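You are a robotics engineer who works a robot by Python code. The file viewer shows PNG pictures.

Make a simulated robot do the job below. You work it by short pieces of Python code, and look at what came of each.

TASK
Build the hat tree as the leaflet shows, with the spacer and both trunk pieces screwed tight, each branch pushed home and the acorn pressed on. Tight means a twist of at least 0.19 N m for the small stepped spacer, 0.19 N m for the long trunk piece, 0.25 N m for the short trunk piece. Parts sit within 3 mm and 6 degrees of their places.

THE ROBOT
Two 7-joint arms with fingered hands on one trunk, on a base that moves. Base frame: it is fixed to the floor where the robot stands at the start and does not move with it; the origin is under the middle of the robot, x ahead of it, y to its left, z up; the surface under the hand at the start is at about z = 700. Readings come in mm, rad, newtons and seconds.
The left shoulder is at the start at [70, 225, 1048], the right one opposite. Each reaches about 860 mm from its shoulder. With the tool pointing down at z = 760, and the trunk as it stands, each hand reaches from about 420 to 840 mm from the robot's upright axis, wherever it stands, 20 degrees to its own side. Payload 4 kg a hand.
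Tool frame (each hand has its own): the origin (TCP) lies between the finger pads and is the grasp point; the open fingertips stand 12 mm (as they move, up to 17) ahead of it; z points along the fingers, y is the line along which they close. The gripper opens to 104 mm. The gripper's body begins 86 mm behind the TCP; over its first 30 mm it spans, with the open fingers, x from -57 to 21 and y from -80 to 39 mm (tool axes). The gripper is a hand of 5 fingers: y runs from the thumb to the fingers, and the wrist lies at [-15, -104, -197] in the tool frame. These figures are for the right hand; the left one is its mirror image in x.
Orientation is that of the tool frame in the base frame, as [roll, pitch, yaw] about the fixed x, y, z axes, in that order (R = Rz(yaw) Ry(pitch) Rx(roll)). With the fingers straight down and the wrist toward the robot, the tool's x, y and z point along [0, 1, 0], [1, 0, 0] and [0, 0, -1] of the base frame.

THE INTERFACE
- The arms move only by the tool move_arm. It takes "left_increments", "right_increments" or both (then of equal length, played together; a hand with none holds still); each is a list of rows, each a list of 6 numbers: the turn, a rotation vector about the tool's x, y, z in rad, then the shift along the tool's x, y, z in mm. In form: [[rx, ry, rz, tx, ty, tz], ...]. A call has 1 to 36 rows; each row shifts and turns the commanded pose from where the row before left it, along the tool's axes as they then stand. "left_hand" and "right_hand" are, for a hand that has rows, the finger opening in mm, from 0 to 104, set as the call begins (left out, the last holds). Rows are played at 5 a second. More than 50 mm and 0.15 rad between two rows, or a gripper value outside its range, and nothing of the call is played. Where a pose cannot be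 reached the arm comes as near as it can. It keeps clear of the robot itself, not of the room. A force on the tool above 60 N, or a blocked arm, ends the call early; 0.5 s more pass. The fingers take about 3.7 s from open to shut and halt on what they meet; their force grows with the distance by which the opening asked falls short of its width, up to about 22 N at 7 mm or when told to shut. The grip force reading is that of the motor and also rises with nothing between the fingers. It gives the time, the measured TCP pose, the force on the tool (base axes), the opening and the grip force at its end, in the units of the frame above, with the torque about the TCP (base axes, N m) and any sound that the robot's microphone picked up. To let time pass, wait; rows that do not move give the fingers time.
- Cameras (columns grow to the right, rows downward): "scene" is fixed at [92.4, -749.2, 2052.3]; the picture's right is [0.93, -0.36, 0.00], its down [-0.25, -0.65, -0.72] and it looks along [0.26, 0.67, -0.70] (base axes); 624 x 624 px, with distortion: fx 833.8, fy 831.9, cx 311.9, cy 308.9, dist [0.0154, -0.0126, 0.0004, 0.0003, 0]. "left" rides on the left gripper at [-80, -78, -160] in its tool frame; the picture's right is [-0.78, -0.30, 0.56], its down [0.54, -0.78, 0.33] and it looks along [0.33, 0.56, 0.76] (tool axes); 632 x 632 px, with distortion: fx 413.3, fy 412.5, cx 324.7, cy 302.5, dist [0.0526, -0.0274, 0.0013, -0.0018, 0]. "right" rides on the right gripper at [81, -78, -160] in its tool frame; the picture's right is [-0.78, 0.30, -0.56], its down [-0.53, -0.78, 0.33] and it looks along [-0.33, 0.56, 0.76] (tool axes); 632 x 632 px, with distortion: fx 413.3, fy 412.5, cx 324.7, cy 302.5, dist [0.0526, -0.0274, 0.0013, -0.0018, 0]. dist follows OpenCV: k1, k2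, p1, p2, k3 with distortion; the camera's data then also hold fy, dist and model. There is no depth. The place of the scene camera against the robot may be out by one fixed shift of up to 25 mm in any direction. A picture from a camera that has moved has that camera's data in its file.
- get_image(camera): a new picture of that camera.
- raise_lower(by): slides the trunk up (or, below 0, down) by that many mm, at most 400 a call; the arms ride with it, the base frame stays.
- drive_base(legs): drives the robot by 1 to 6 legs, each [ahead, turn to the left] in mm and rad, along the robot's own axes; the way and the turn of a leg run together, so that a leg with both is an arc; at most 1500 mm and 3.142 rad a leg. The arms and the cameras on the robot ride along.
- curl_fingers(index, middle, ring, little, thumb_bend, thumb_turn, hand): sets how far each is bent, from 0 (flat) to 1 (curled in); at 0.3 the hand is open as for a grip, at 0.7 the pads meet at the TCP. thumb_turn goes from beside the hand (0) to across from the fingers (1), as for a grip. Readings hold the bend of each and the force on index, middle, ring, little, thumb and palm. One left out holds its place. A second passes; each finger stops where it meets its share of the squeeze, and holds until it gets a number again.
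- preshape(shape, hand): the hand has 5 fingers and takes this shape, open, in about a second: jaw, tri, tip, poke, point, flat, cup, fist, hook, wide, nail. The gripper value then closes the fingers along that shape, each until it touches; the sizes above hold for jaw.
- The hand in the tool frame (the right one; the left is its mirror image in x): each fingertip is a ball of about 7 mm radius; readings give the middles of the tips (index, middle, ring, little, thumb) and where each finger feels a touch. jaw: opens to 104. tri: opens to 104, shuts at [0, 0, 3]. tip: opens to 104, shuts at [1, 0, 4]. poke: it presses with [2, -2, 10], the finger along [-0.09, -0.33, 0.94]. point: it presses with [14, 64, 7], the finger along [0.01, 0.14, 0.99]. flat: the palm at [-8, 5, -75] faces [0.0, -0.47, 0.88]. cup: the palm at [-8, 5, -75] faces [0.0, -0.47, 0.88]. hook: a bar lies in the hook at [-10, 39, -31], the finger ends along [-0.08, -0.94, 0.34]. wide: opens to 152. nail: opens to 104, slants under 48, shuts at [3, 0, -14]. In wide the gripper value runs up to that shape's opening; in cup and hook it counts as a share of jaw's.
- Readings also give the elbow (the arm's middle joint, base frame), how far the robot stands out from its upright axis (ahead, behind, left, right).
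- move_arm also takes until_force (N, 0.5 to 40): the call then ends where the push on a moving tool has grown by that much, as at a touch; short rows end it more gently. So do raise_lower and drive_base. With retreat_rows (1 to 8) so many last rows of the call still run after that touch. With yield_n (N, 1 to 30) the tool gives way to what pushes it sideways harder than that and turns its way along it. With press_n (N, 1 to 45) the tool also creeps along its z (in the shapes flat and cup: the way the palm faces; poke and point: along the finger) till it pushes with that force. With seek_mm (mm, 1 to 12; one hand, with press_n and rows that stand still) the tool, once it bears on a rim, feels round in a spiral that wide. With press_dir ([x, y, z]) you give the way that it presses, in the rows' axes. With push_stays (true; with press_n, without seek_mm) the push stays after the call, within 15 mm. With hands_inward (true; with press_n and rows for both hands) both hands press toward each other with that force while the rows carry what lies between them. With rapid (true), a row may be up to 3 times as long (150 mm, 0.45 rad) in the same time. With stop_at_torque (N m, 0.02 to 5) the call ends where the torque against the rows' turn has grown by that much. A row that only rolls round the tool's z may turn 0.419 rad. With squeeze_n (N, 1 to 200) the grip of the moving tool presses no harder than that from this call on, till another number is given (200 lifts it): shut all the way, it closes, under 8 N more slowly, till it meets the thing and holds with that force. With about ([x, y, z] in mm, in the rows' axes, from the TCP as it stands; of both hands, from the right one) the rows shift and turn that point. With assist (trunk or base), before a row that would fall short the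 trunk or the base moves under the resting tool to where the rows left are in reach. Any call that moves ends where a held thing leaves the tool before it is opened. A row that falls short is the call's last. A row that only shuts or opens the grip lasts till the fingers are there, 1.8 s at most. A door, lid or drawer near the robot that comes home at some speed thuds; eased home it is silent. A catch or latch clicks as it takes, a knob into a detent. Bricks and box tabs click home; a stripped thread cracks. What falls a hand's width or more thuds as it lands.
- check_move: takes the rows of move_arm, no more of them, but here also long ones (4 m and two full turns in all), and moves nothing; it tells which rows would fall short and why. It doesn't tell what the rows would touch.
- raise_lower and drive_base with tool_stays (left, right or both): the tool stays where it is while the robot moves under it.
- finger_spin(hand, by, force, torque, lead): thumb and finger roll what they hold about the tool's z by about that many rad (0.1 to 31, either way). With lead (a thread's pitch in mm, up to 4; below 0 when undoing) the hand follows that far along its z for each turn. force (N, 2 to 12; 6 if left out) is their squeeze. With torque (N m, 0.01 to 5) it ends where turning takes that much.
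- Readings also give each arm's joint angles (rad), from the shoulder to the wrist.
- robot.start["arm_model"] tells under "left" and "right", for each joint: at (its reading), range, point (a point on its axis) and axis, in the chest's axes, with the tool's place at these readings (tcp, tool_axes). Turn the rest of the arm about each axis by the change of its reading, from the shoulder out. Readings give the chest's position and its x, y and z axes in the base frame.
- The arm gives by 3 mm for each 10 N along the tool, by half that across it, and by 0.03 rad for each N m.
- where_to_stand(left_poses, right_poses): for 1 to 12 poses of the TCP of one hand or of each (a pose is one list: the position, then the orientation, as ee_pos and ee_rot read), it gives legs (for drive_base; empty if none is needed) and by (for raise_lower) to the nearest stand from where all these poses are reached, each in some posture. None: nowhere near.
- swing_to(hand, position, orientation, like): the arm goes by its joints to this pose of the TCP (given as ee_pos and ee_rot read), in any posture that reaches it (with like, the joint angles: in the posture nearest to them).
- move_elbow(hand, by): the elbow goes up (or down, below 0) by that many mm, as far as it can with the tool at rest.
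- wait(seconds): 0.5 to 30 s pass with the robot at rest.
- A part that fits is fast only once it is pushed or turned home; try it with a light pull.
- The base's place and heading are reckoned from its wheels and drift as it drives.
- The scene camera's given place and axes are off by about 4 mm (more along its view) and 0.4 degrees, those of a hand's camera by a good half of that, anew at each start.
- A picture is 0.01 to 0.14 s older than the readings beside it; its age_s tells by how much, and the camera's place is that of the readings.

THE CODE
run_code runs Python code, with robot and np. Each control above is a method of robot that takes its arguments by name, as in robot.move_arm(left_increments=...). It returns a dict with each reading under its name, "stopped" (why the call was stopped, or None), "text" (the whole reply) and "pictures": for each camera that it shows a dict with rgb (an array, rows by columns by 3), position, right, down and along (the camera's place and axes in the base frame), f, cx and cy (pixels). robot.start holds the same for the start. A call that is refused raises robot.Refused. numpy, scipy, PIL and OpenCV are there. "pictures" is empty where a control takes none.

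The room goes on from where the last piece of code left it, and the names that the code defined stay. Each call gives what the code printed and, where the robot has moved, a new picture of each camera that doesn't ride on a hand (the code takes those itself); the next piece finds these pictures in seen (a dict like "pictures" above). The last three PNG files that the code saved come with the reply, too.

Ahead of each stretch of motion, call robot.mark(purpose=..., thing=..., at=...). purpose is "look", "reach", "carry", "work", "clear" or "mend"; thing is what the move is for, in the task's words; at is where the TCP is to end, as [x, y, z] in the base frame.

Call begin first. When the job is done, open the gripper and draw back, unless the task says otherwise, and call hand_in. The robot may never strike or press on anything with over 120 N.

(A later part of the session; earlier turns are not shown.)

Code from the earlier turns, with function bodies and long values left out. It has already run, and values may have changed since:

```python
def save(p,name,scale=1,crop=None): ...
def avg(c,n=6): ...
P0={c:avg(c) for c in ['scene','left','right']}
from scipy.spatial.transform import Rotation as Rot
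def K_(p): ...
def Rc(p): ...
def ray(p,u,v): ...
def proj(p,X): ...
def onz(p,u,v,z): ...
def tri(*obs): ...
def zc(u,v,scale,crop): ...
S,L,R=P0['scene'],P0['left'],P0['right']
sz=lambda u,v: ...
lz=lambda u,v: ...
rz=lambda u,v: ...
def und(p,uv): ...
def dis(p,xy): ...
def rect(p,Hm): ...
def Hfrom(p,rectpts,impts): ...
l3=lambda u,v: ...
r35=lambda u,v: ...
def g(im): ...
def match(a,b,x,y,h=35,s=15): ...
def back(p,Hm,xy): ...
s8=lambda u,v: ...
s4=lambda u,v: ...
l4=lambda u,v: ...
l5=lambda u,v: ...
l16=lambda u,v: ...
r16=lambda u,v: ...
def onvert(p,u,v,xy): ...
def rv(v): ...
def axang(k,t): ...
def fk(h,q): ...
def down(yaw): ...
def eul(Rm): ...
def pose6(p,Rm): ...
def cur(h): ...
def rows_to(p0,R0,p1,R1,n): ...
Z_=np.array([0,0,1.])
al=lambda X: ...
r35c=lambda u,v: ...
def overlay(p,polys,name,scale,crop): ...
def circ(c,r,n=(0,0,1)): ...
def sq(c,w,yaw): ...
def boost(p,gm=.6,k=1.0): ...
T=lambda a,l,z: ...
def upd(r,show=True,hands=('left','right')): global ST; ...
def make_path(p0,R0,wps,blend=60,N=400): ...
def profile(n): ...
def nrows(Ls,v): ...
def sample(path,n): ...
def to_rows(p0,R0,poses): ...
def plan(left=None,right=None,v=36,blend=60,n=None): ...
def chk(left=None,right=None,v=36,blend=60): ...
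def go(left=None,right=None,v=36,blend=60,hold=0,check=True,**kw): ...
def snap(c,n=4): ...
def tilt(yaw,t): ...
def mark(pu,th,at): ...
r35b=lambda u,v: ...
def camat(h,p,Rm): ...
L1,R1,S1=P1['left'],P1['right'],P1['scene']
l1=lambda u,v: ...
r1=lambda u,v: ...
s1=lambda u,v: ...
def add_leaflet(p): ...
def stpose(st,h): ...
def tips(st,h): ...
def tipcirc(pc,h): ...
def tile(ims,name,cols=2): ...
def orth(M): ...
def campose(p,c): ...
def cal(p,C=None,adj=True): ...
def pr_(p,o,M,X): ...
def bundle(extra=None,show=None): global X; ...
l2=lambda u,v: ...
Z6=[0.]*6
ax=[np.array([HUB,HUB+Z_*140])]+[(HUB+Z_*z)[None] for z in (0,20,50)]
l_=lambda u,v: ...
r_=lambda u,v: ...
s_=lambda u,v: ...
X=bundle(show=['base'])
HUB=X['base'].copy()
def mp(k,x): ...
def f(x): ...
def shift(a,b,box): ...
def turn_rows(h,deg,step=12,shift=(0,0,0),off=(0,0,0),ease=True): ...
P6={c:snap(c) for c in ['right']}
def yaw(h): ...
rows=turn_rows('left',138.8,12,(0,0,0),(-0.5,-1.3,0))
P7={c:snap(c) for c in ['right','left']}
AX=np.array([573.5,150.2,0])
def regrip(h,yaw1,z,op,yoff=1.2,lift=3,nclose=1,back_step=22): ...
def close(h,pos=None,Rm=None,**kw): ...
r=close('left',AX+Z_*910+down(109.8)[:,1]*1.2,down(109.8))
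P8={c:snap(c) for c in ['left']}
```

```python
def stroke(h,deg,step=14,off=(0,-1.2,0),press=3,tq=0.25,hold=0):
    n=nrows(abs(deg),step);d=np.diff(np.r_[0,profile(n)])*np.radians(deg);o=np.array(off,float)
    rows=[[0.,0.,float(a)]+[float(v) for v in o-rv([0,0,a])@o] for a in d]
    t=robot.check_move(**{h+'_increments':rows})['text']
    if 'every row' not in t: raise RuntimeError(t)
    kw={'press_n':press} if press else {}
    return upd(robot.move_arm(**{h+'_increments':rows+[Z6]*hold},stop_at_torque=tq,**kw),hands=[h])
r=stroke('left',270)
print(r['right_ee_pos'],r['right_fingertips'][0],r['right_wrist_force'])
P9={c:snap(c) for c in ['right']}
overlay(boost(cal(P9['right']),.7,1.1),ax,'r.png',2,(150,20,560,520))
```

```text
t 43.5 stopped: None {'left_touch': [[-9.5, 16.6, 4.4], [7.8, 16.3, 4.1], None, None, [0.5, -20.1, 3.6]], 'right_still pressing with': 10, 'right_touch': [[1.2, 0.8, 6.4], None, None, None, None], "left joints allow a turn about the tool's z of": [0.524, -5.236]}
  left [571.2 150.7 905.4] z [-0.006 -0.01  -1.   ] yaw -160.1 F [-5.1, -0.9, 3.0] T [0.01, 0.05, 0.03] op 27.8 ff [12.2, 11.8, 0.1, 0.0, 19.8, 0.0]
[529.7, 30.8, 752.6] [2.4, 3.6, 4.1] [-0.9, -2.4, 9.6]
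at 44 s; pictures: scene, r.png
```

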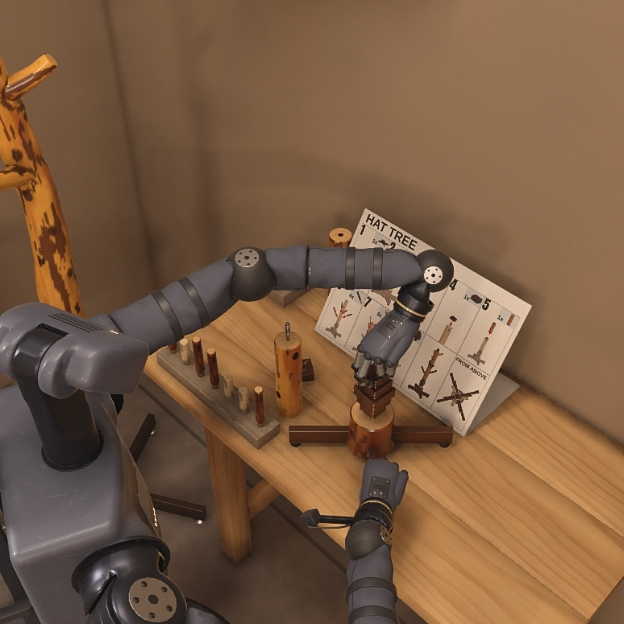

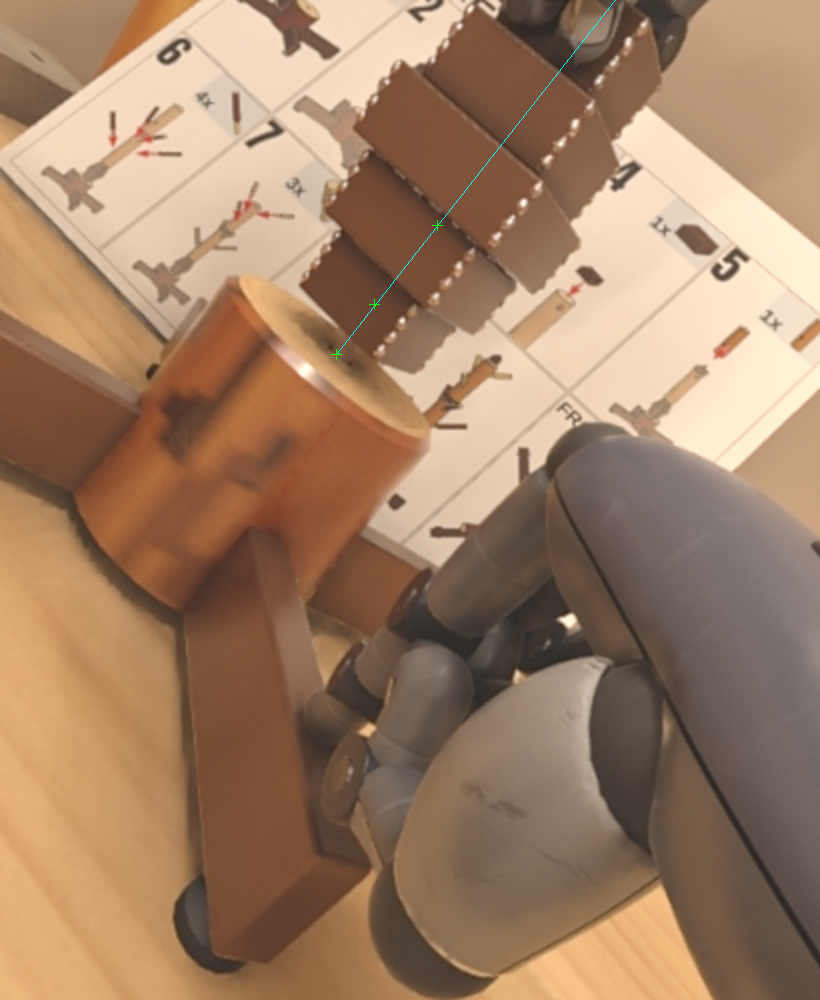

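```python
def back_stroke(h,deg,op,off=(0,-1.2,0),lift=3,dz=0,step=23,fix=(0,0,0)):
    r=upd(robot.move_arm(**{h+'_increments':[Z6],h+'_hand':op}),False)
    assert not r['stopped'],r['stopped']
    if r[h+'_opening']<op-6: raise RuntimeError('not open %s'%r[h+'_opening'])
    n=nrows(abs(deg),step);d=-np.diff(np.r_[0,profile(n)])*np.radians(deg);o=np.array(off,float)
    rows=[[0.,0.,float(a)]+[float(v) for v in o-rv([0,0,a])@o] for a in d]
    rows[0][5]-=lift;rows[-1][5]+=lift+dz;rows[-1][3]+=fix[0];rows[-1][4]+=fix[1]
    t=robot.check_move(**{h+'_increments':rows})['text']
    if 'every row' not in t: raise RuntimeError(t)
    r=upd(robot.move_arm(**{h+'_increments':rows}),hands=[h]);assert not r['stopped'];return r
back_stroke('left',270,62,dz=-1.5);close('left');r=stroke('left',270)
P9={c:snap(c) for c in ['right']}
overlay(boost(cal(P9['right']),.7,1.1),ax,'r.png',3,(240,20,500,280))
```

```text
t 49.7 stopped: None {'right_still pressing with': 10, 'right_touch': [[1.8, 1.3, 8.3], None, None, None, None], "left joints allow a turn about the tool's z of": [5.236, -0.524]}
  left [572.4 150.5 906.8] z [ 0.001 -0.003 -1.   ] yaw 110.1 F [-0.3, -0.5, -0.4] T [0.04, 0.02, -0.01] op 62.1 ff [0.0, 0.0, 0.1, 0.0, 0.0, 0.1]
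t 51.8 stopped: None {'left_mean force': [-0.4, 0.71, 0.13], 'left_touch': [[-8.8, 16.1, 4.6], [8.8, 16.5, 4.4], None, None, [-0.3, -19.8, 3.2]], 'right_mean force': [-0.87, -1.5, 9.76], 'right_still pressing with': 10, 'right_touch': [[2.8, 1.3, 6.7], None, None, None, None], "left joints allow a turn about the tool's z of": [5.236, -0.524]}
  left [573.  152.3 905.9] z [-0.     0.001 -1.   ] yaw 109.7 F [-0.8, 1.8, -0.4] T [0.06, 0.03, -0.07] op 27.4 ff [9.6, 11.5, 0.0, 0.0, 19.9, 0.0]
t 56.8 stopped: None {'left_touch': [[-9.4, 16.4, 4.3], [7.4, 15.8, 4.3], None, None, [-1.2, -19.9, 2.6]], 'right_still pressing with': 10, 'right_touch': [[1.9, 0.5, 7.5], None, None, None, None], "left joints allow a turn about the tool's z of": [0.698, -5.236]}
  left [571.3 150.5 903.1] z [-0.003 -0.006 -1.   ] yaw -160.1 F [-3.2, -1.7, 3.9] T [0.01, 0.01, 0.08] op 26.5 ff [10.8, 12.4, 0.1, 0.0, 20.3, 0.0]
at 57 s; pictures: scene, r.png
```

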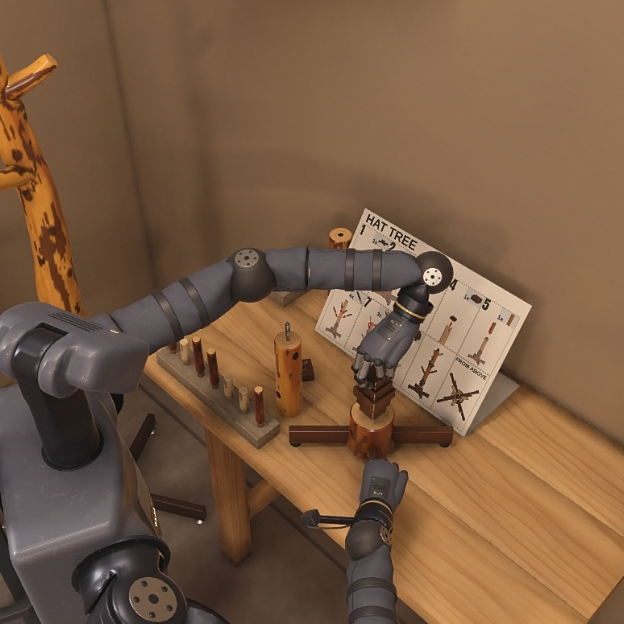

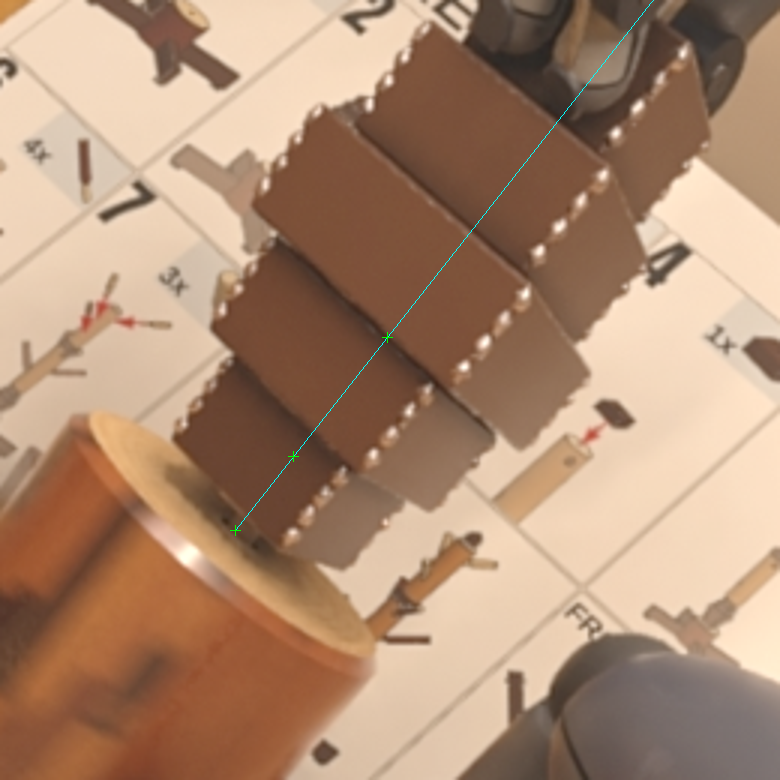

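```python
pc=cal(P9['right'])
h0=onvert(pc,*zc(240,533,3,(240,20)),HUB);print('hole',h0)
for uv,az in [((173,438),155),((283,548),245),((343,570),-25)]:
    c=HUB+24.7*np.array([np.cos(np.radians(az)),np.sin(np.radians(az)),0]);q=onvert(pc,*zc(*uv,3,(240,20)),c);print(q-c,q[2]-h0[2])
```

```text
hole [573.754 148.35  795.474]
[ 1.042 -0.894  7.887] 7.590788460163253
[ 0.565 -0.615  8.02 ] 7.723881628567142
[ 0.632 -0.757  7.42 ] 7.123747088391724
at 57 s; pictures: none, as the robot has not moved
```

```python
for dz in (-2.5,-1.2):
    back_stroke('left',270,62,dz=dz);close('left');r=stroke('left',270)
    if r['stopped']: break
P9={c:snap(c) for c in ['right']}
overlay(boost(cal(P9['right']),.7,1.1),ax,'r.png',3,(240,20,500,280))
```

```text
t 63.0 stopped: None {'right_still pressing with': 10, 'right_touch': [[2.2, 1.6, 8.0], None, None, None, None], "left joints allow a turn about the tool's z of": [5.236, -0.524]}
  left [572.2 152.1 904.3] z [-0.003 -0.008 -1.   ] yaw 110.0 F [0.6, 0.2, 0.3] T [-0.02, 0.0, -0.03] op 62.2 ff [0.0, 0.1, 0.0, 0.1, 0.0, 0.0]
t 65.2 stopped: None {'left_mean force': [0.11, 0.02, 0.05], 'left_touch': [[-8.1, 16.1, 3.7], [8.4, 16.0, 3.5], None, None, [0.0, -19.6, 2.8]], 'right_mean force': [-0.67, -1.03, 9.74], 'right_still pressing with': 10, 'right_touch': [[1.7, 1.5, 7.6], None, None, None, None], "left joints allow a turn about the tool's z of": [5.236, -0.524]}
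  left [572.5 151.9 904.3] z [-0.005 -0.006 -1.   ] yaw 109.6 F [1.0, -0.4, 0.2] T [0.01, -0.03, -0.04] op 27.3 ff [10.8, 11.0, 0.0, 0.1, 22.2, 0.1]
t 70.1 stopped: None {'left_touch': [[-8.1, 17.4, 4.2], [9.5, 17.1, 3.8], None, None, [0.2, -19.4, 2.8]], 'right_still pressing with': 10, 'right_touch': [[2.2, 0.8, 7.4], None, None, None, None], "left joints allow a turn about the tool's z of": [0.698, -5.236]}
  left [571.1 151.  901.9] z [-0.002 -0.009 -1.   ] yaw -160.0 F [-4.3, 2.5, 2.9] T [0.02, 0.06, 0.03] op 26.2 ff [12.4, 12.3, 0.0, 0.0, 20.7, 0.1]
t 76.1 stopped: None {'right_still pressing with': 10, 'right_touch': [[1.1, 0.4, 8.1], None, None, None, None], "left joints allow a turn about the tool's z of": [5.236, -0.524]}
  left [574.5 152.6 900.2] z [-0.001 -0.003 -1.   ] yaw 109.9 F [0.2, 0.5, -0.5] T [0.0, 0.03, 0.02] op 63.4 ff [0.1, 0.1, 0.1, 0.1, 0.0, 0.0]
t 78.2 stopped: None {'left_mean force': [-0.2, 0.27, 0.0], 'left_touch': [[-8.6, 17.2, 4.1], [8.8, 17.3, 3.3], None, None, [0.3, -19.0, 3.0]], 'right_mean force': [-1.03, -1.57, 9.62], 'right_still pressing with': 10, 'right_touch': [[2.8, 1.2, 9.1], None, None, None, None], "left joints allow a turn about the tool's z of": [5.236, -0.524]}
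  left [574.8 152.6 899.9] z [-0.002 -0.003 -1.   ] yaw 109.7 F [0.3, 0.4, 0.0] T [0.01, 0.0, -0.02] op 28.9 ff [9.6, 9.9, 0.0, 0.0, 19.7, 0.0]
t 83.3 stopped: None {'left_touch': [[-7.9, 17.4, 4.3], [9.5, 18.4, 3.9], None, None, [0.5, -17.8, 2.1]], 'right_still pressing with': 10, 'right_touch': [[2.0, 0.4, 7.6], None, None, None, None], "left joints allow a turn about the tool's z of": [0.698, -5.236]}
  left [571.4 151.7 896.1] z [-0.007 -0.01  -1.   ] yaw -160.0 F [-4.4, 4.6, 2.4] T [-0.03, 0.14, 0.02] op 28.4 ff [10.6, 12.1, 0.1, 0.0, 20.4, 0.0]
at 83 s; pictures: scene, r.png
```

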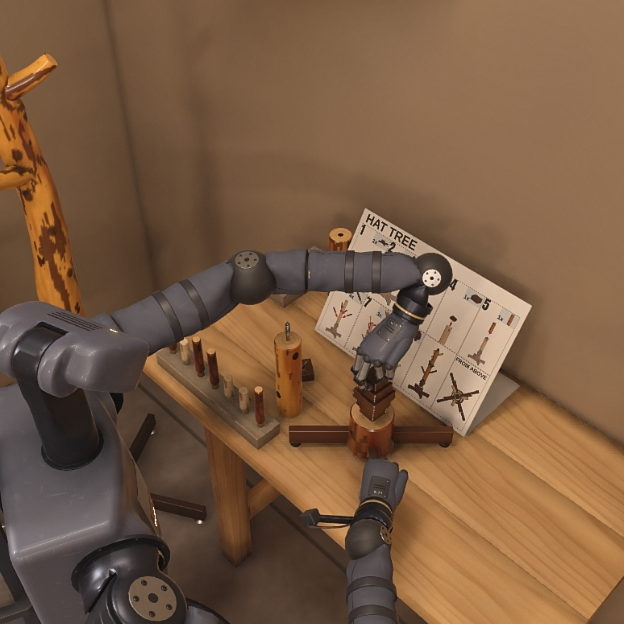

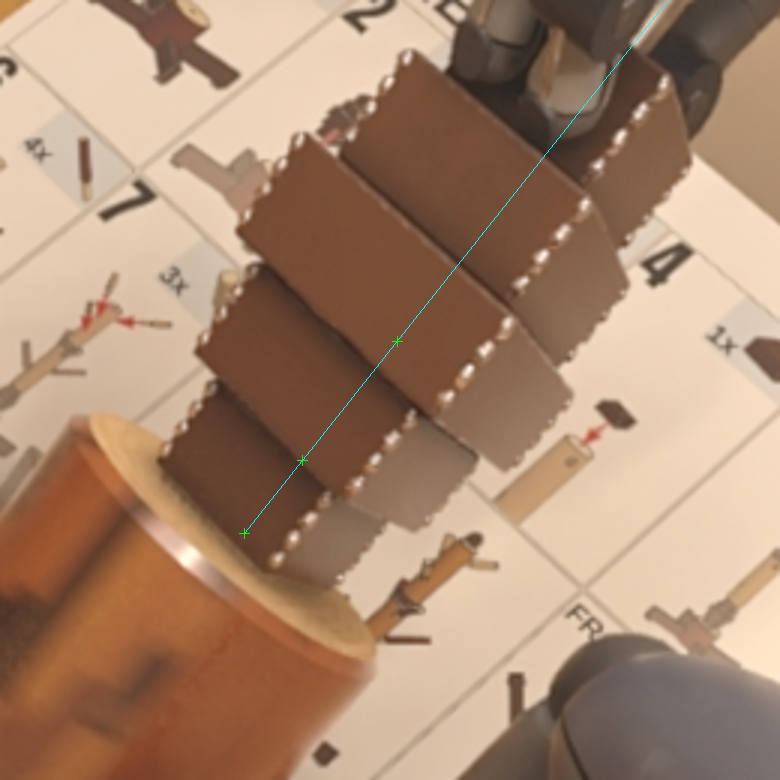

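```python
back_stroke('left',270,62,dz=-3,fix=(1.5,0,0));close('left')
r=stroke('left',90,10,tq=0.15)
if not r['stopped']: r=stroke('left',110,3.5,tq=0.12)
P9={c:snap(c) for c in ['right']}
overlay(boost(cal(P9['right']),.7,1.1),ax,'r.png',3,(240,20,500,280))
```

```text
t 89.8 stopped: None {'right_still pressing with': 10, 'right_touch': [[2.4, 1.1, 7.8], None, None, None, None], "left joints allow a turn about the tool's z of": [5.411, -0.524]}
  left [573.4 152.8 899. ] z [-0.001  0.    -1.   ] yaw 109.9 F [-0.1, 0.7, -0.4] T [0.01, 0.0, 0.0] op 62.2 ff [0.0, 0.0, 0.0, 0.1, 0.0, 0.0]
t 91.8 stopped: None {'left_mean force': [0.07, -0.01, 0.05], 'left_touch': [[-8.5, 15.6, 3.9], [9.5, 16.8, 3.9], None, None, [0.1, -20.2, 2.9]], 'right_mean force': [-0.79, -1.21, 9.72], 'right_still pressing with': 10, 'right_touch': [[2.2, 0.8, 7.6], None, None, None, None], "left joints allow a turn about the tool's z of": [5.411, -0.524]}
  left [573.8 152.7 898.5] z [-0.004 -0.001 -1.   ] yaw 109.7 F [-0.1, -0.1, 0.3] T [-0.05, 0.0, -0.03] op 29.6 ff [10.3, 9.8, 0.0, 0.1, 20.4, 0.1]
t 94.7 stopped: None {'left_touch': [[-8.8, 16.0, 3.7], [7.8, 15.9, 3.9], None, None, [-1.1, -19.8, 3.3]], 'right_still pressing with': 10, 'right_touch': [[2.0, 1.0, 7.5], None, None, None, None], "left joints allow a turn about the tool's z of": [3.84, -2.094]}
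  left [574.6 150.1 898.3] z [-0.    -0.003 -1.   ] yaw 19.6 F [0.2, -3.5, 1.7] T [-0.01, 0.05, 0.06] op 28.9 ff [11.1, 9.9, 0.0, 0.0, 21.4, 0.0]
t 97.4 stopped: stopped in row 9 (left hand): the torque grew by the amount asked; the commanded pose is now the measured one {'left_touch': [[-7.8, 15.7, 4.2], [7.9, 15.8, 4.3], None, None, [-0.6, -20.2, 3.1]], 'right_still pressing with': 10, 'right_touch': [[3.0, 1.5, 8.1], None, None, None, None], "left joints allow a turn about the tool's z of": [3.316, -2.443], 'stopped in row 9 (left hand)': 'the torque grew by the amount asked; the commanded pose is now the measured one'}
  left [574.7 149.3 897.6] z [ 0.002 -0.004 -1.   ] yaw -4.2 F [-0.7, -1.5, 1.4] T [-0.04, 0.03, 0.11] op 27.6 ff [10.9, 9.6, 0.1, 0.1, 21.7, 0.0]
at 97 s; pictures: scene, r.png
```

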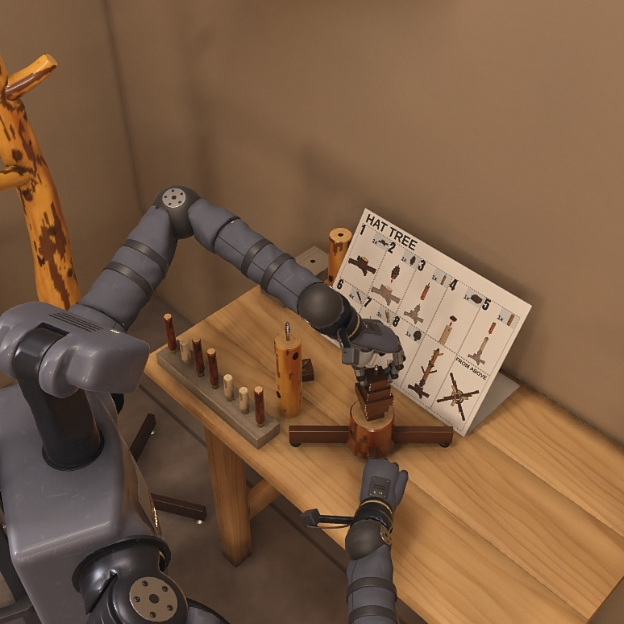

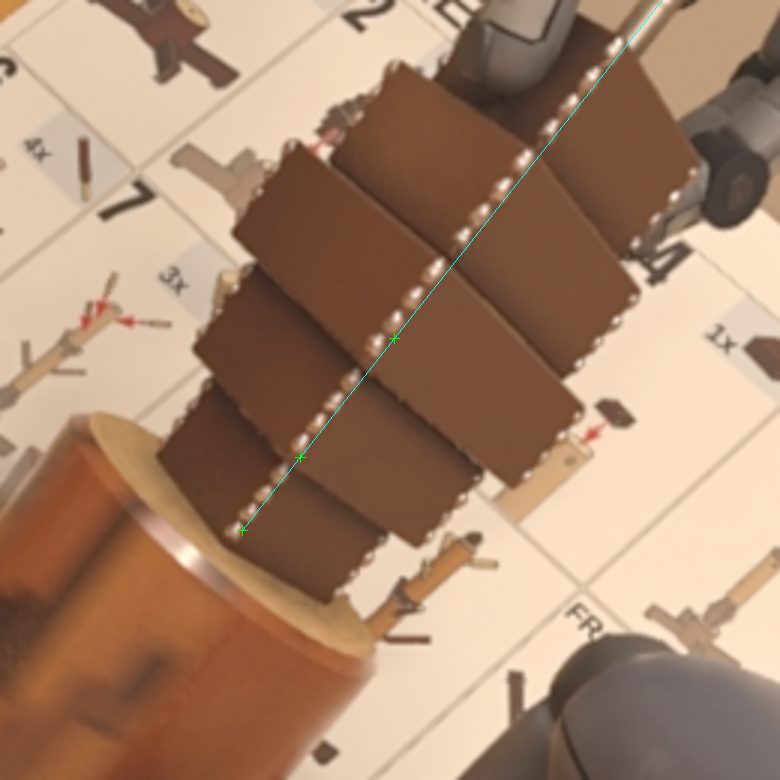

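```python
def nudge(h,deg,step=1.5,tq=0.2,hold=2,off=(0,-1.2,0)):
    n=int(np.ceil(deg/step));a=np.radians(deg/n);o=np.array(off,float)
    r=upd(robot.move_arm(**{h+'_increments':[[0.,0.,float(a)]+[float(v) for v in o-rv([0,0,a])@o]]*n+[Z6]*hold},stop_at_torque=tq),False)
    print('yaw %.1f'%yaw(h),r[h+'_ee_pos'],'T',r[h+'_wrist_torque'],'F',r[h+'_wrist_force'],r[h+'_finger forces'],r['stopped'],{k:v for k,v in r.items() if 'sound' in k or 'hear' in k or 'mean' in k});return r
r=nudge('left',9)
print(r['text'])
```

```text
yaw -12.4 [574.4, 149.2, 897.7] T [-0.03, -0.05, 0.3] F [0.2, -3.0, 0.4] [12.8, 9.4, 0.0, 0.1, 20.7, 0.1] None {'left_mean force': [0.77, -2.78, 0.84], 'right_mean force': [-0.37, -0.29, 9.66]}
time: 100.8
left_ee_pos: [574.4, 149.2, 897.7]
left_ee_rot: [3.136, 0.001, 1.354]
left_wrist_force: [0.2, -3.0, 0.4]
left_mean force: [0.77, -2.78, 0.84]
left_wrist_torque: [-0.03, -0.05, 0.3]
left_opening: 26.5
left_grip_force: 21.8
left_shape: tri
left_bend: [0.59, 0.6, 1.0, 1.0, 0.56, 1.0]
left_finger forces: [12.8, 9.4, 0.0, 0.1, 20.7, 0.1]
left_fingertips: [[-8.9, 20.6, 3.9], [9.3, 20.3, 4.1], [25.3, -4.2, -66.2], [37.0, -5.5, -71.5], [-0.6, -24.4, 2.4]]
left_touch: [[-9.6, 17.4, 4.2], [8.6, 15.9, 4.0], -, -, [-0.6, -19.8, 2.8]]
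left_joint angles: [1.969, 0.771, -1.941, 1.881, 1.264, -1.004, 1.03]
left_elbow: [303.2, 445.7, 1140.1]
right_ee_pos: [528.1, 31.1, 751.7]
right_ee_rot: [2.593, -0.006, 2.532]
right_wrist_force: [-0.7, -0.4, 9.1]
right_mean force: [-0.37, -0.29, 9.66]
right_still pressing with: 10
right_wrist_torque: [0.01, 0.01, -0.02]
right_opening: 0.2
right_grip_force: 0.1
right_shape: poke
right_bend: [0.69, 0.93, 0.95, 0.96, 1.0, 1.0]
right_finger forces: [9.6, 0.0, 0.1, 0.1, 0.0, 0.1]
right_fingertips: [[2.4, 3.6, 4.1], [-9.1, -3.8, -46.2], [-24.5, -6.7, -55.4], [-37.8, -8.5, -60.5], [5.6, -3.7, -41.5]]
right_touch: [[1.8, 1.3, 8.4], -, -, -, -]
right_joint angles: [1.016, 0.667, -1.463, 1.857, -2.717, 0.349, -2.417]
right_elbow: [302.9, -414.7, 909.3]
left joints allow a turn about the tool's z of: [3.142, -2.793]
trunk travel left (down, up): [-544.0, 396.0]
robot x, y, heading: [2.3, 1.6, 0.002]
stands out: [635.0, 270.0, 515.0, 480.0]
chest position: [-1.3, 0.1, 1049.5]
chest axes: [[1.0, 0.0, 0.0009], [0.0, 1.0, 0.0006], [-0.0009, -0.0006, 1.0]]
at 101 s; pictures: scene
```

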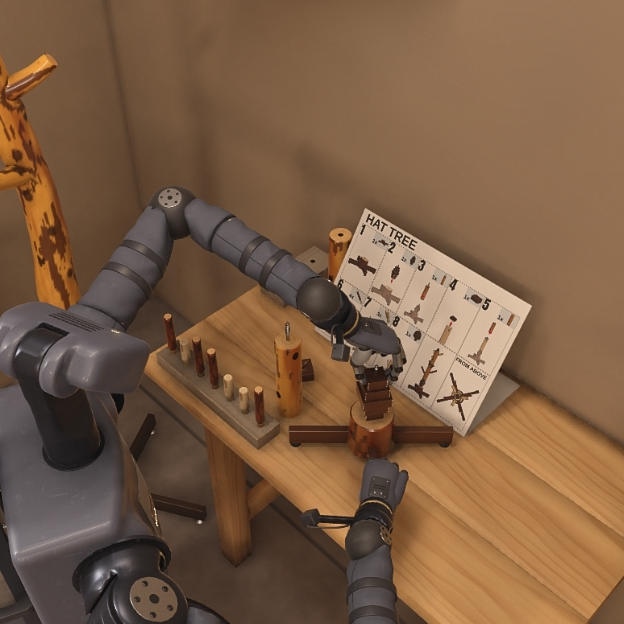

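```python
P10={c:snap(c) for c in P0}
a=overlay(boost(cal(P9['right']),.7,1.1),[],None,5,(270,80,450,260));b=overlay(boost(cal(P10['right']),.7,1.1),[sq(HUB,35,-11)],None,5,(270,80,450,260));tile([a,b],'r.png')
L7,L8=P7['left'],P8['left']
a=overlay(boost(cal(L7),.8,1.1),[X['longtip'][None]],None,3,(432,0,632,300));b=overlay(boost(cal(L8),.8,1.1),[X['longtip'][None]],None,3,(120,100,420,400));tile([a,b],'l.png')
save(P10['left'],'l2.png',1.5)
```

```text
at 101 s; pictures: r.png, l.png, l2.png
```

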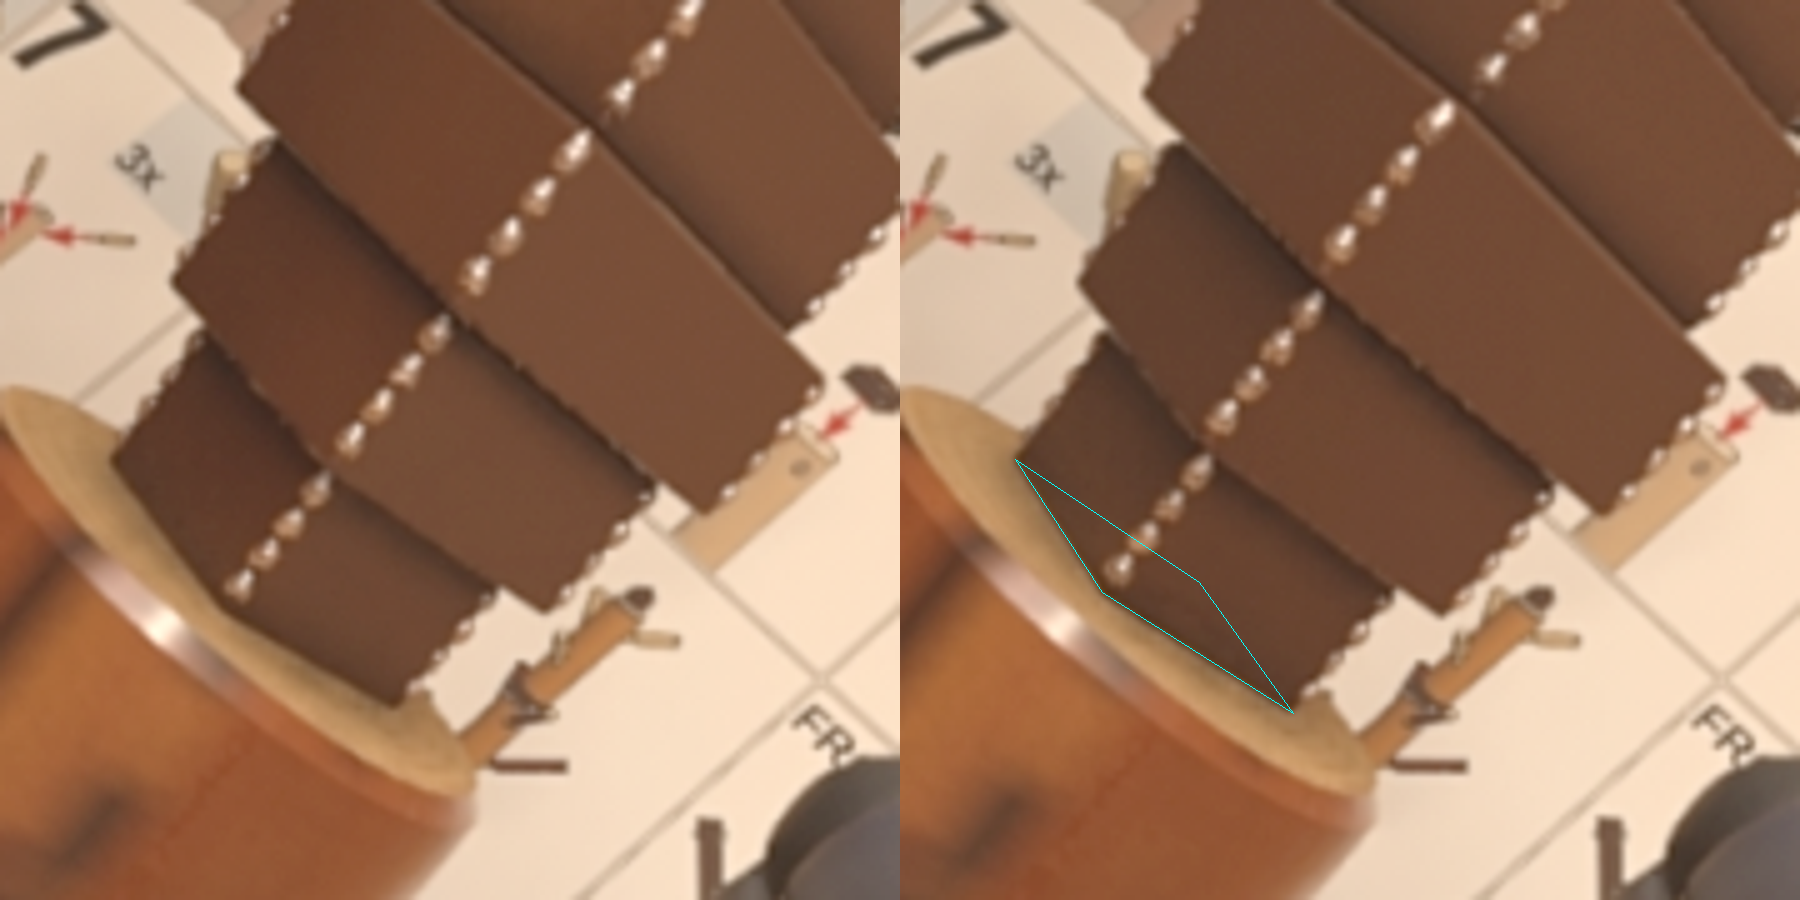

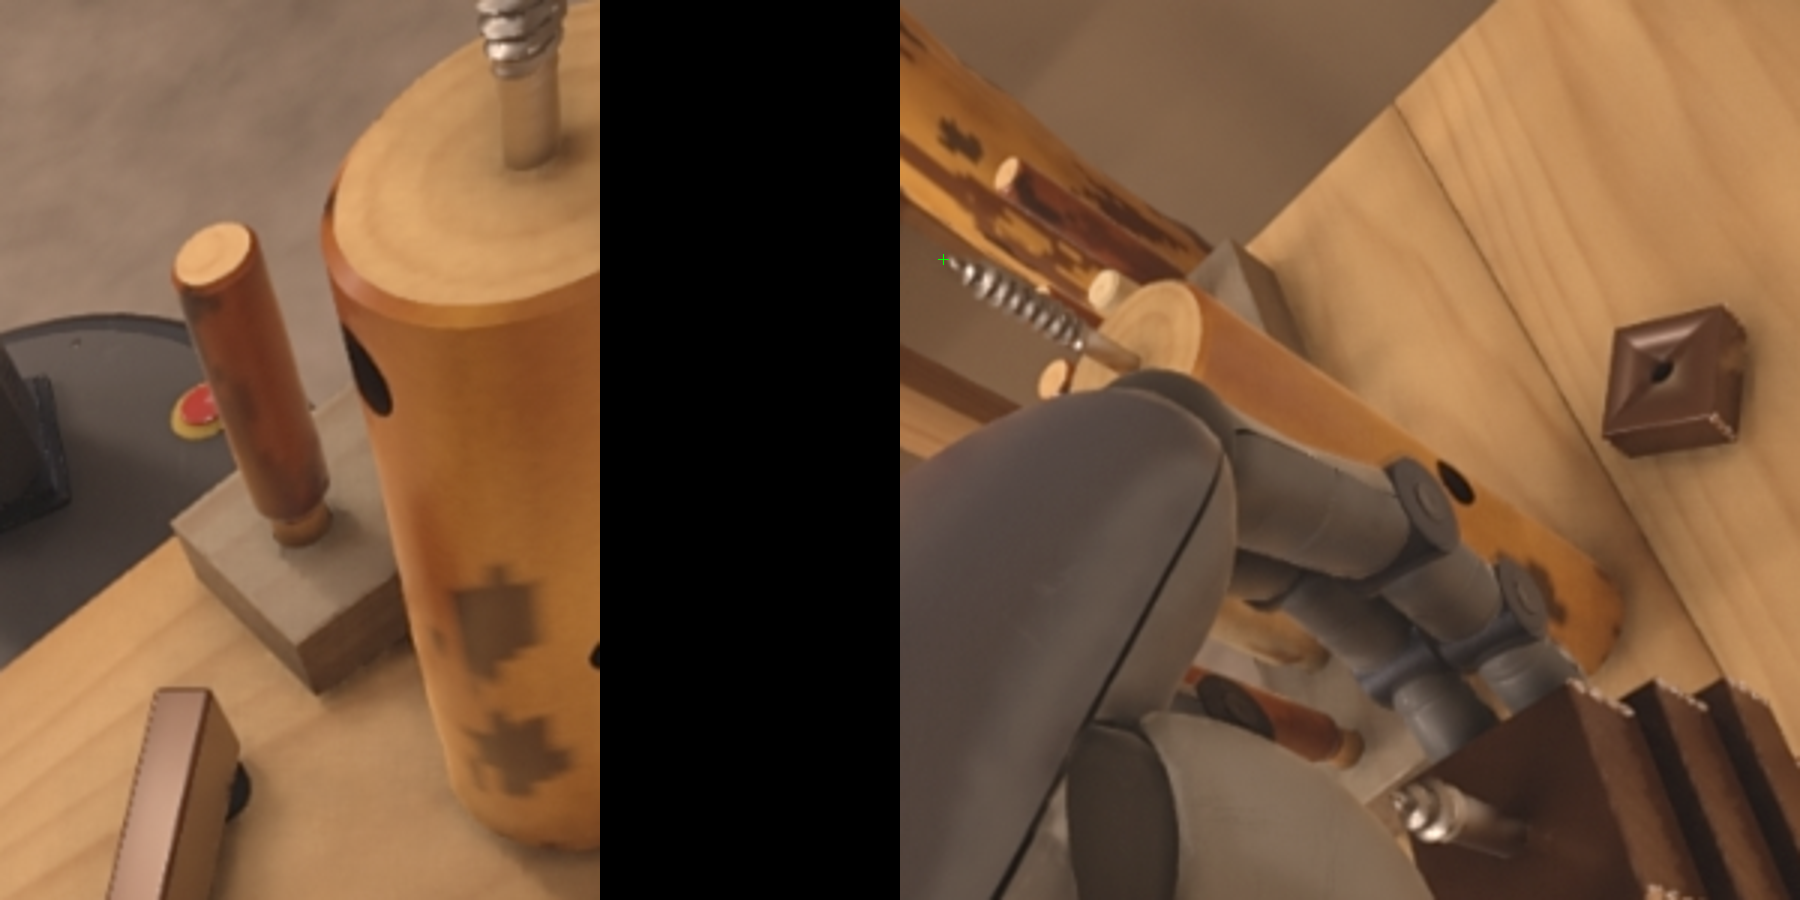

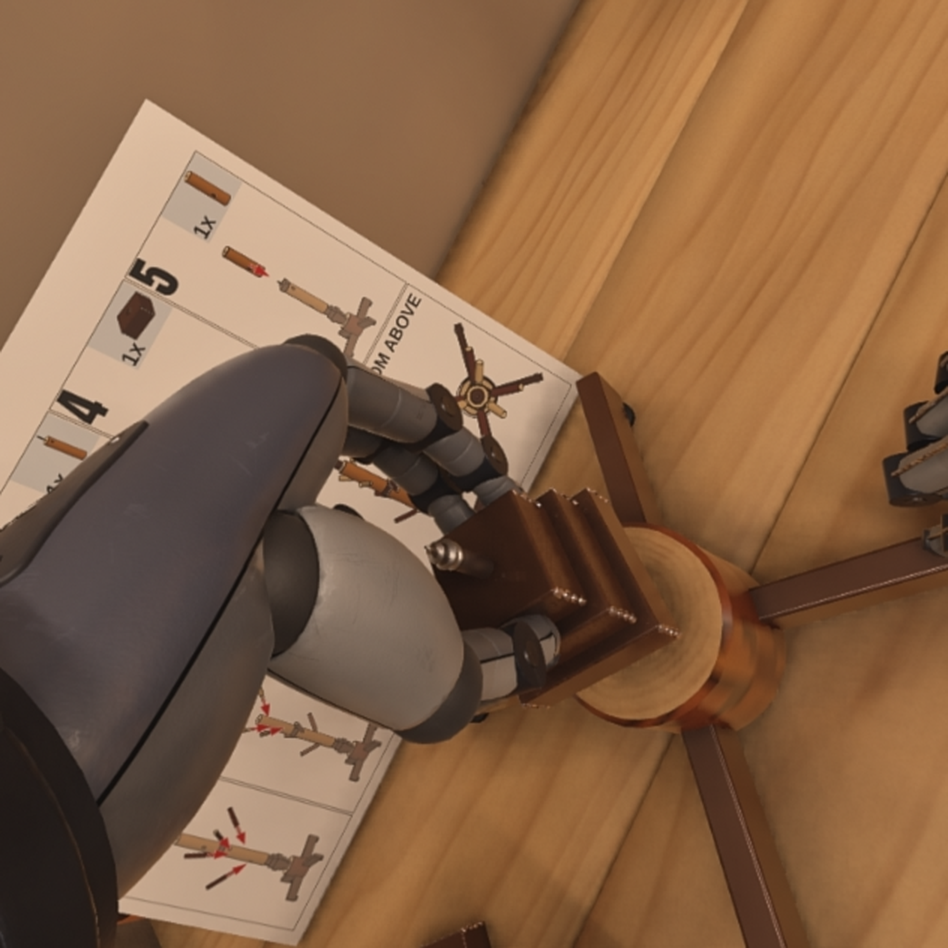

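```python
l7=lambda u,v:(L7,)+zc(u,v,3,(432,0)); l8=lambda u,v:(L8,)+zc(u-900,v,3,(120,100)); l0=lambda u,v:(L,)+zc(u,v,4,(400,50))
LT=X['longtip']*[1,1,0]
def oncyl(p,u,v,c,r):
    o,d=ray(cal(p),u,v);o2=(o-c)[:2];a=d[:2]@d[:2];b=o2@d[:2];disc=b*b-a*(o2@o2-r*r);t=(-b-np.sqrt(max(disc,0)))/a;q=o+t*d
    return round(float(np.degrees(np.arctan2(q[1]-c[1],q[0]-c[0]))),1),round(float(q[2]),1)
for o in [l0(492,702),l0(772,863),s1(213,275),s1(112,507),l7(367,372),l8(1456,482)]: print(oncyl(*o,LT,26))
ctri=lambda *o:tri(*[(cal(p),u,v) for p,u,v in o])
print('top',ctri(l0(545,355),l7(531,155),s1(168,181)))
print('collar',ctri(l0(242,884),l8(1662,370)),ctri(l0(138,853),l8(1725,305)),ctri(l0(300,778),l8(1711,413)),ctri(l0(360,915),l8(1603,436)),ctri(l0(192,992),l8(1617,327)),ctri(l0(372,945),l8(1630,457)))
print('b7',ctri(l7(214,255),sz(477,778)))
def cyl(c,r,z0,z1): return [circ(c*[1,1,0]+Z_*z0,r),circ(c*[1,1,0]+Z_*z1,r)]
a=overlay(boost(cal(L),.8,1.1),cyl(LT,26,705,904),None,3,(432,50,632,350));b=overlay(boost(cal(L1),.8,1.1),cyl(X['short'],26,705,879),None,3,(432,200,632,500));tile([a,b],'l.png')
print('short holes',oncyl(*l1(780,492),X['short'],26),oncyl(S,*zc(603,588,8,(255,205)),X['short'],26))
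```

```text
(106.4, 845.3)
(-168.8, 766.8)
(-77.0, 884.1)
(-161.1, 765.7)
(-61.0, 889.8)
(16.2, 801.7)
top (array([455.3, 288.6, 904.3]), [0.7, 0.9, 0.7])
collar (array([513.2, 368. , 720.6]), [0.4, 0.4]) (array([539.5, 386.2, 719.2]), [0.3, 0.3]) (array([530.7, 341.9, 721.2]), [0.9, 0.9]) (array([487.6, 348.8, 721.3]), [0.4, 0.4]) (array([495.2, 394. , 719.9]), [1.5, 1.5]) (array([488.1, 350. , 701.3]), [0.2, 0.2])
b7 (array([380. , 246.8, 839.5]), [1.4, 1.4])
short holes (-163.9, 769.8) (-164.7, 764.9)
at 101 s; pictures: l.png
```

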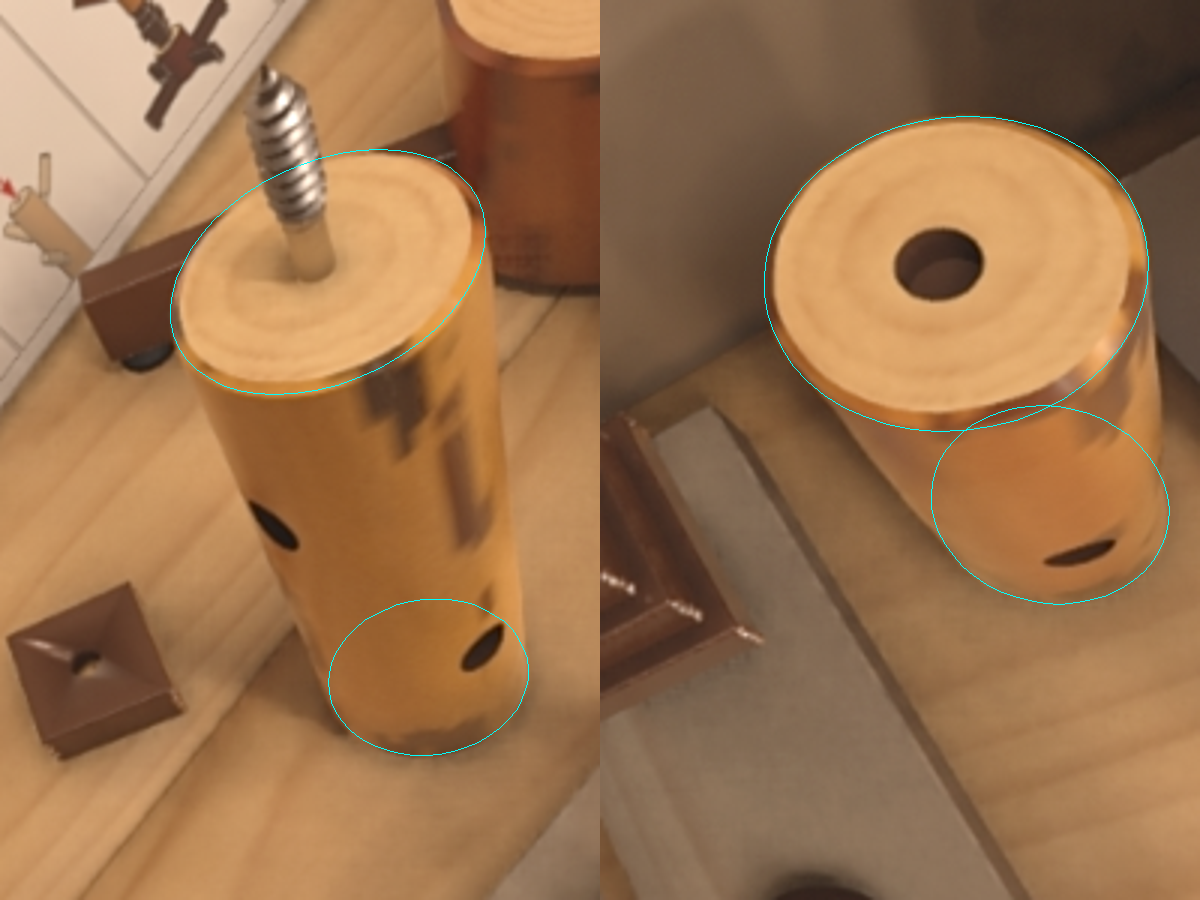

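```python
LT=np.array([454.9,289.2,0])
mark('clear','small stepped spacer',AX+Z_*960)
r=upd(robot.move_arm(left_increments=[Z6],left_hand=76),hands=['left'])
p,Rm=cur('left')
mark('reach','long trunk piece',LT+Z_*891)
r=go(left=[(p*[1,1,0]+Z_*1000,Rm),(LT+Z_*1003,down(45)),(LT+Z_*935,down(45))],v=30,blend=40)
P11={c:snap(c) for c in ['left']}
pc=boost(cal(P11['left']),.8,1.1);overlay(pc,cyl(LT,26,705,902)+[(LT+Z_*954.7)[None]],'l.png',2.5,(232,232,632,632))
```

```text
t 102.5 stopped: None {'left_mean force': [0.14, -0.88, 0.34], 'right_mean force': [-0.39, -0.57, 9.72], 'right_still pressing with': 10, 'right_touch': [[2.5, 1.2, 7.6], None, None, None, None], "left joints allow a turn about the tool's z of": [3.142, -2.793]}
  left [573.7 150.7 897.1] z [ 0.005 -0.001 -1.   ] yaw -13.2 F [0.2, -0.4, 0.1] T [0.02, 0.01, 0.01] op 75.8 ff [0.0, 0.1, 0.0, 0.1, 0.0, 0.0]
19 rows: every row is in reach
t 106.8 stopped: None {'right_still pressing with': 10, 'right_touch': [[1.6, 1.2, 8.4], None, None, None, None], "left joints allow a turn about the tool's z of": [4.538, -1.571]}
  left [457.1 287.4 936.4] z [-0.    -0.002 -1.   ] yaw 45.0 F [0.8, -0.1, 1.0] T [0.02, 0.02, -0.01] op 75.8 ff [0.0, 0.0, 0.0, 0.1, 0.0, 0.1]
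at 107 s; pictures: scene, l.png
```

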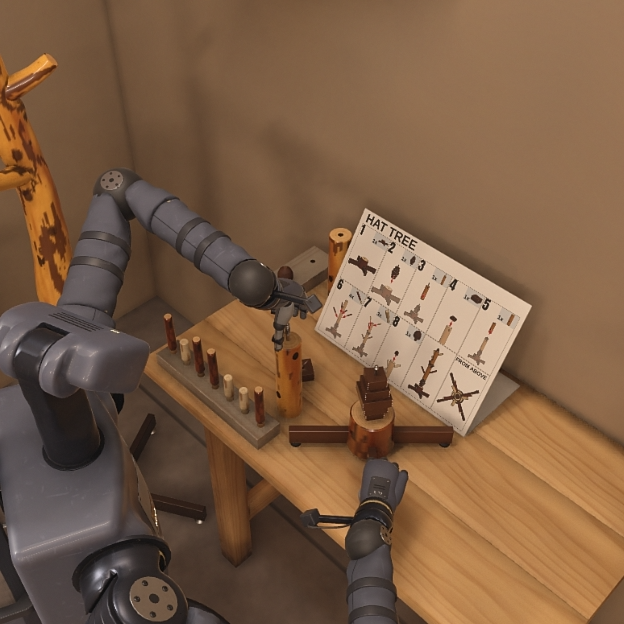

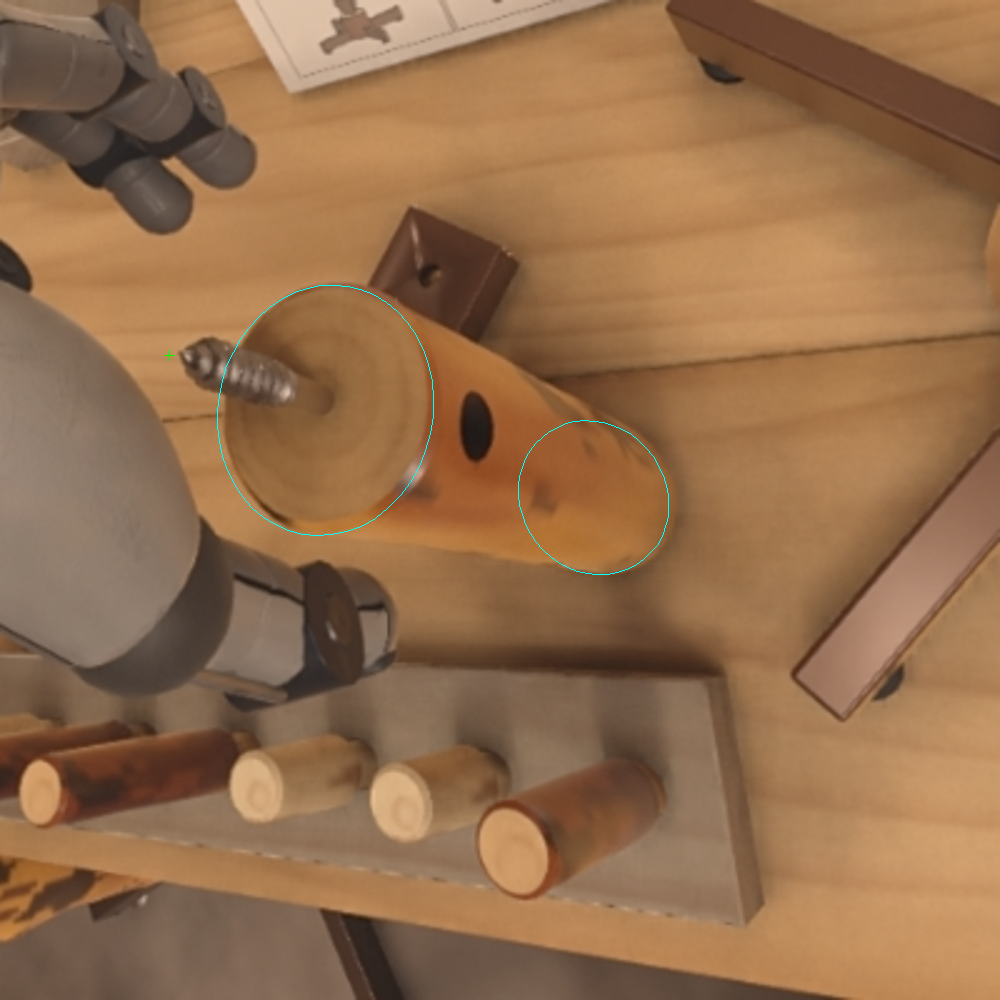

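```python
Q=down(45)
r=go(left=[(LT+Z_*889+Q[:,1]*1.3+[0.3,-0.3,0],Q)],v=15)
r=close('left')
P12={c:snap(c) for c in ['left','scene']}
pc=boost(cal(P12['left']),.8,1.1);overlay(pc,cyl(LT,26,705,902)+[(LT+Z_*954.7)[None]],'l.png',2.5,(200,200,600,600))
save(boost(P12['scene'],.8,1.1),'s.png',8,(330,350,420,440))
```

```text
5 rows: every row is in reach
t 108.2 stopped: None {'right_still pressing with': 10, 'right_touch': [[2.1, 2.0, 7.5], None, None, None, None], "left joints allow a turn about the tool's z of": [4.538, -1.222]}
  left [454.3 292.9 888.4] z [-0.    -0.002 -1.   ] yaw 45.0 F [0.5, -0.1, -0.3] T [-0.02, -0.01, -0.03] op 75.8 ff [0.1, 0.0, 0.1, 0.0, 0.0, 0.1]
t 110.3 stopped: None {'left_mean force': [-0.24, 0.16, -0.1], 'left_touch': [[-7.7, 23.1, 3.8], [5.4, 22.1, 3.9], None, None, [-0.2, -28.2, 3.2]], 'right_mean force': [-0.38, -0.79, 9.45], 'right_still pressing with': 10, 'right_touch': [[1.7, 1.0, 8.1], None, None, None, None], "left joints allow a turn about the tool's z of": [4.538, -1.222]}
  left [454.2 292.9 888.5] z [-0.    -0.002 -1.   ] yaw 45.0 F [-0.3, 0.8, 0.3] T [0.0, -0.03, -0.01] op 40.3 ff [10.9, 10.4, 0.1, 0.0, 21.1, 0.1]
at 110 s; pictures: scene, l.png, s.png
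```

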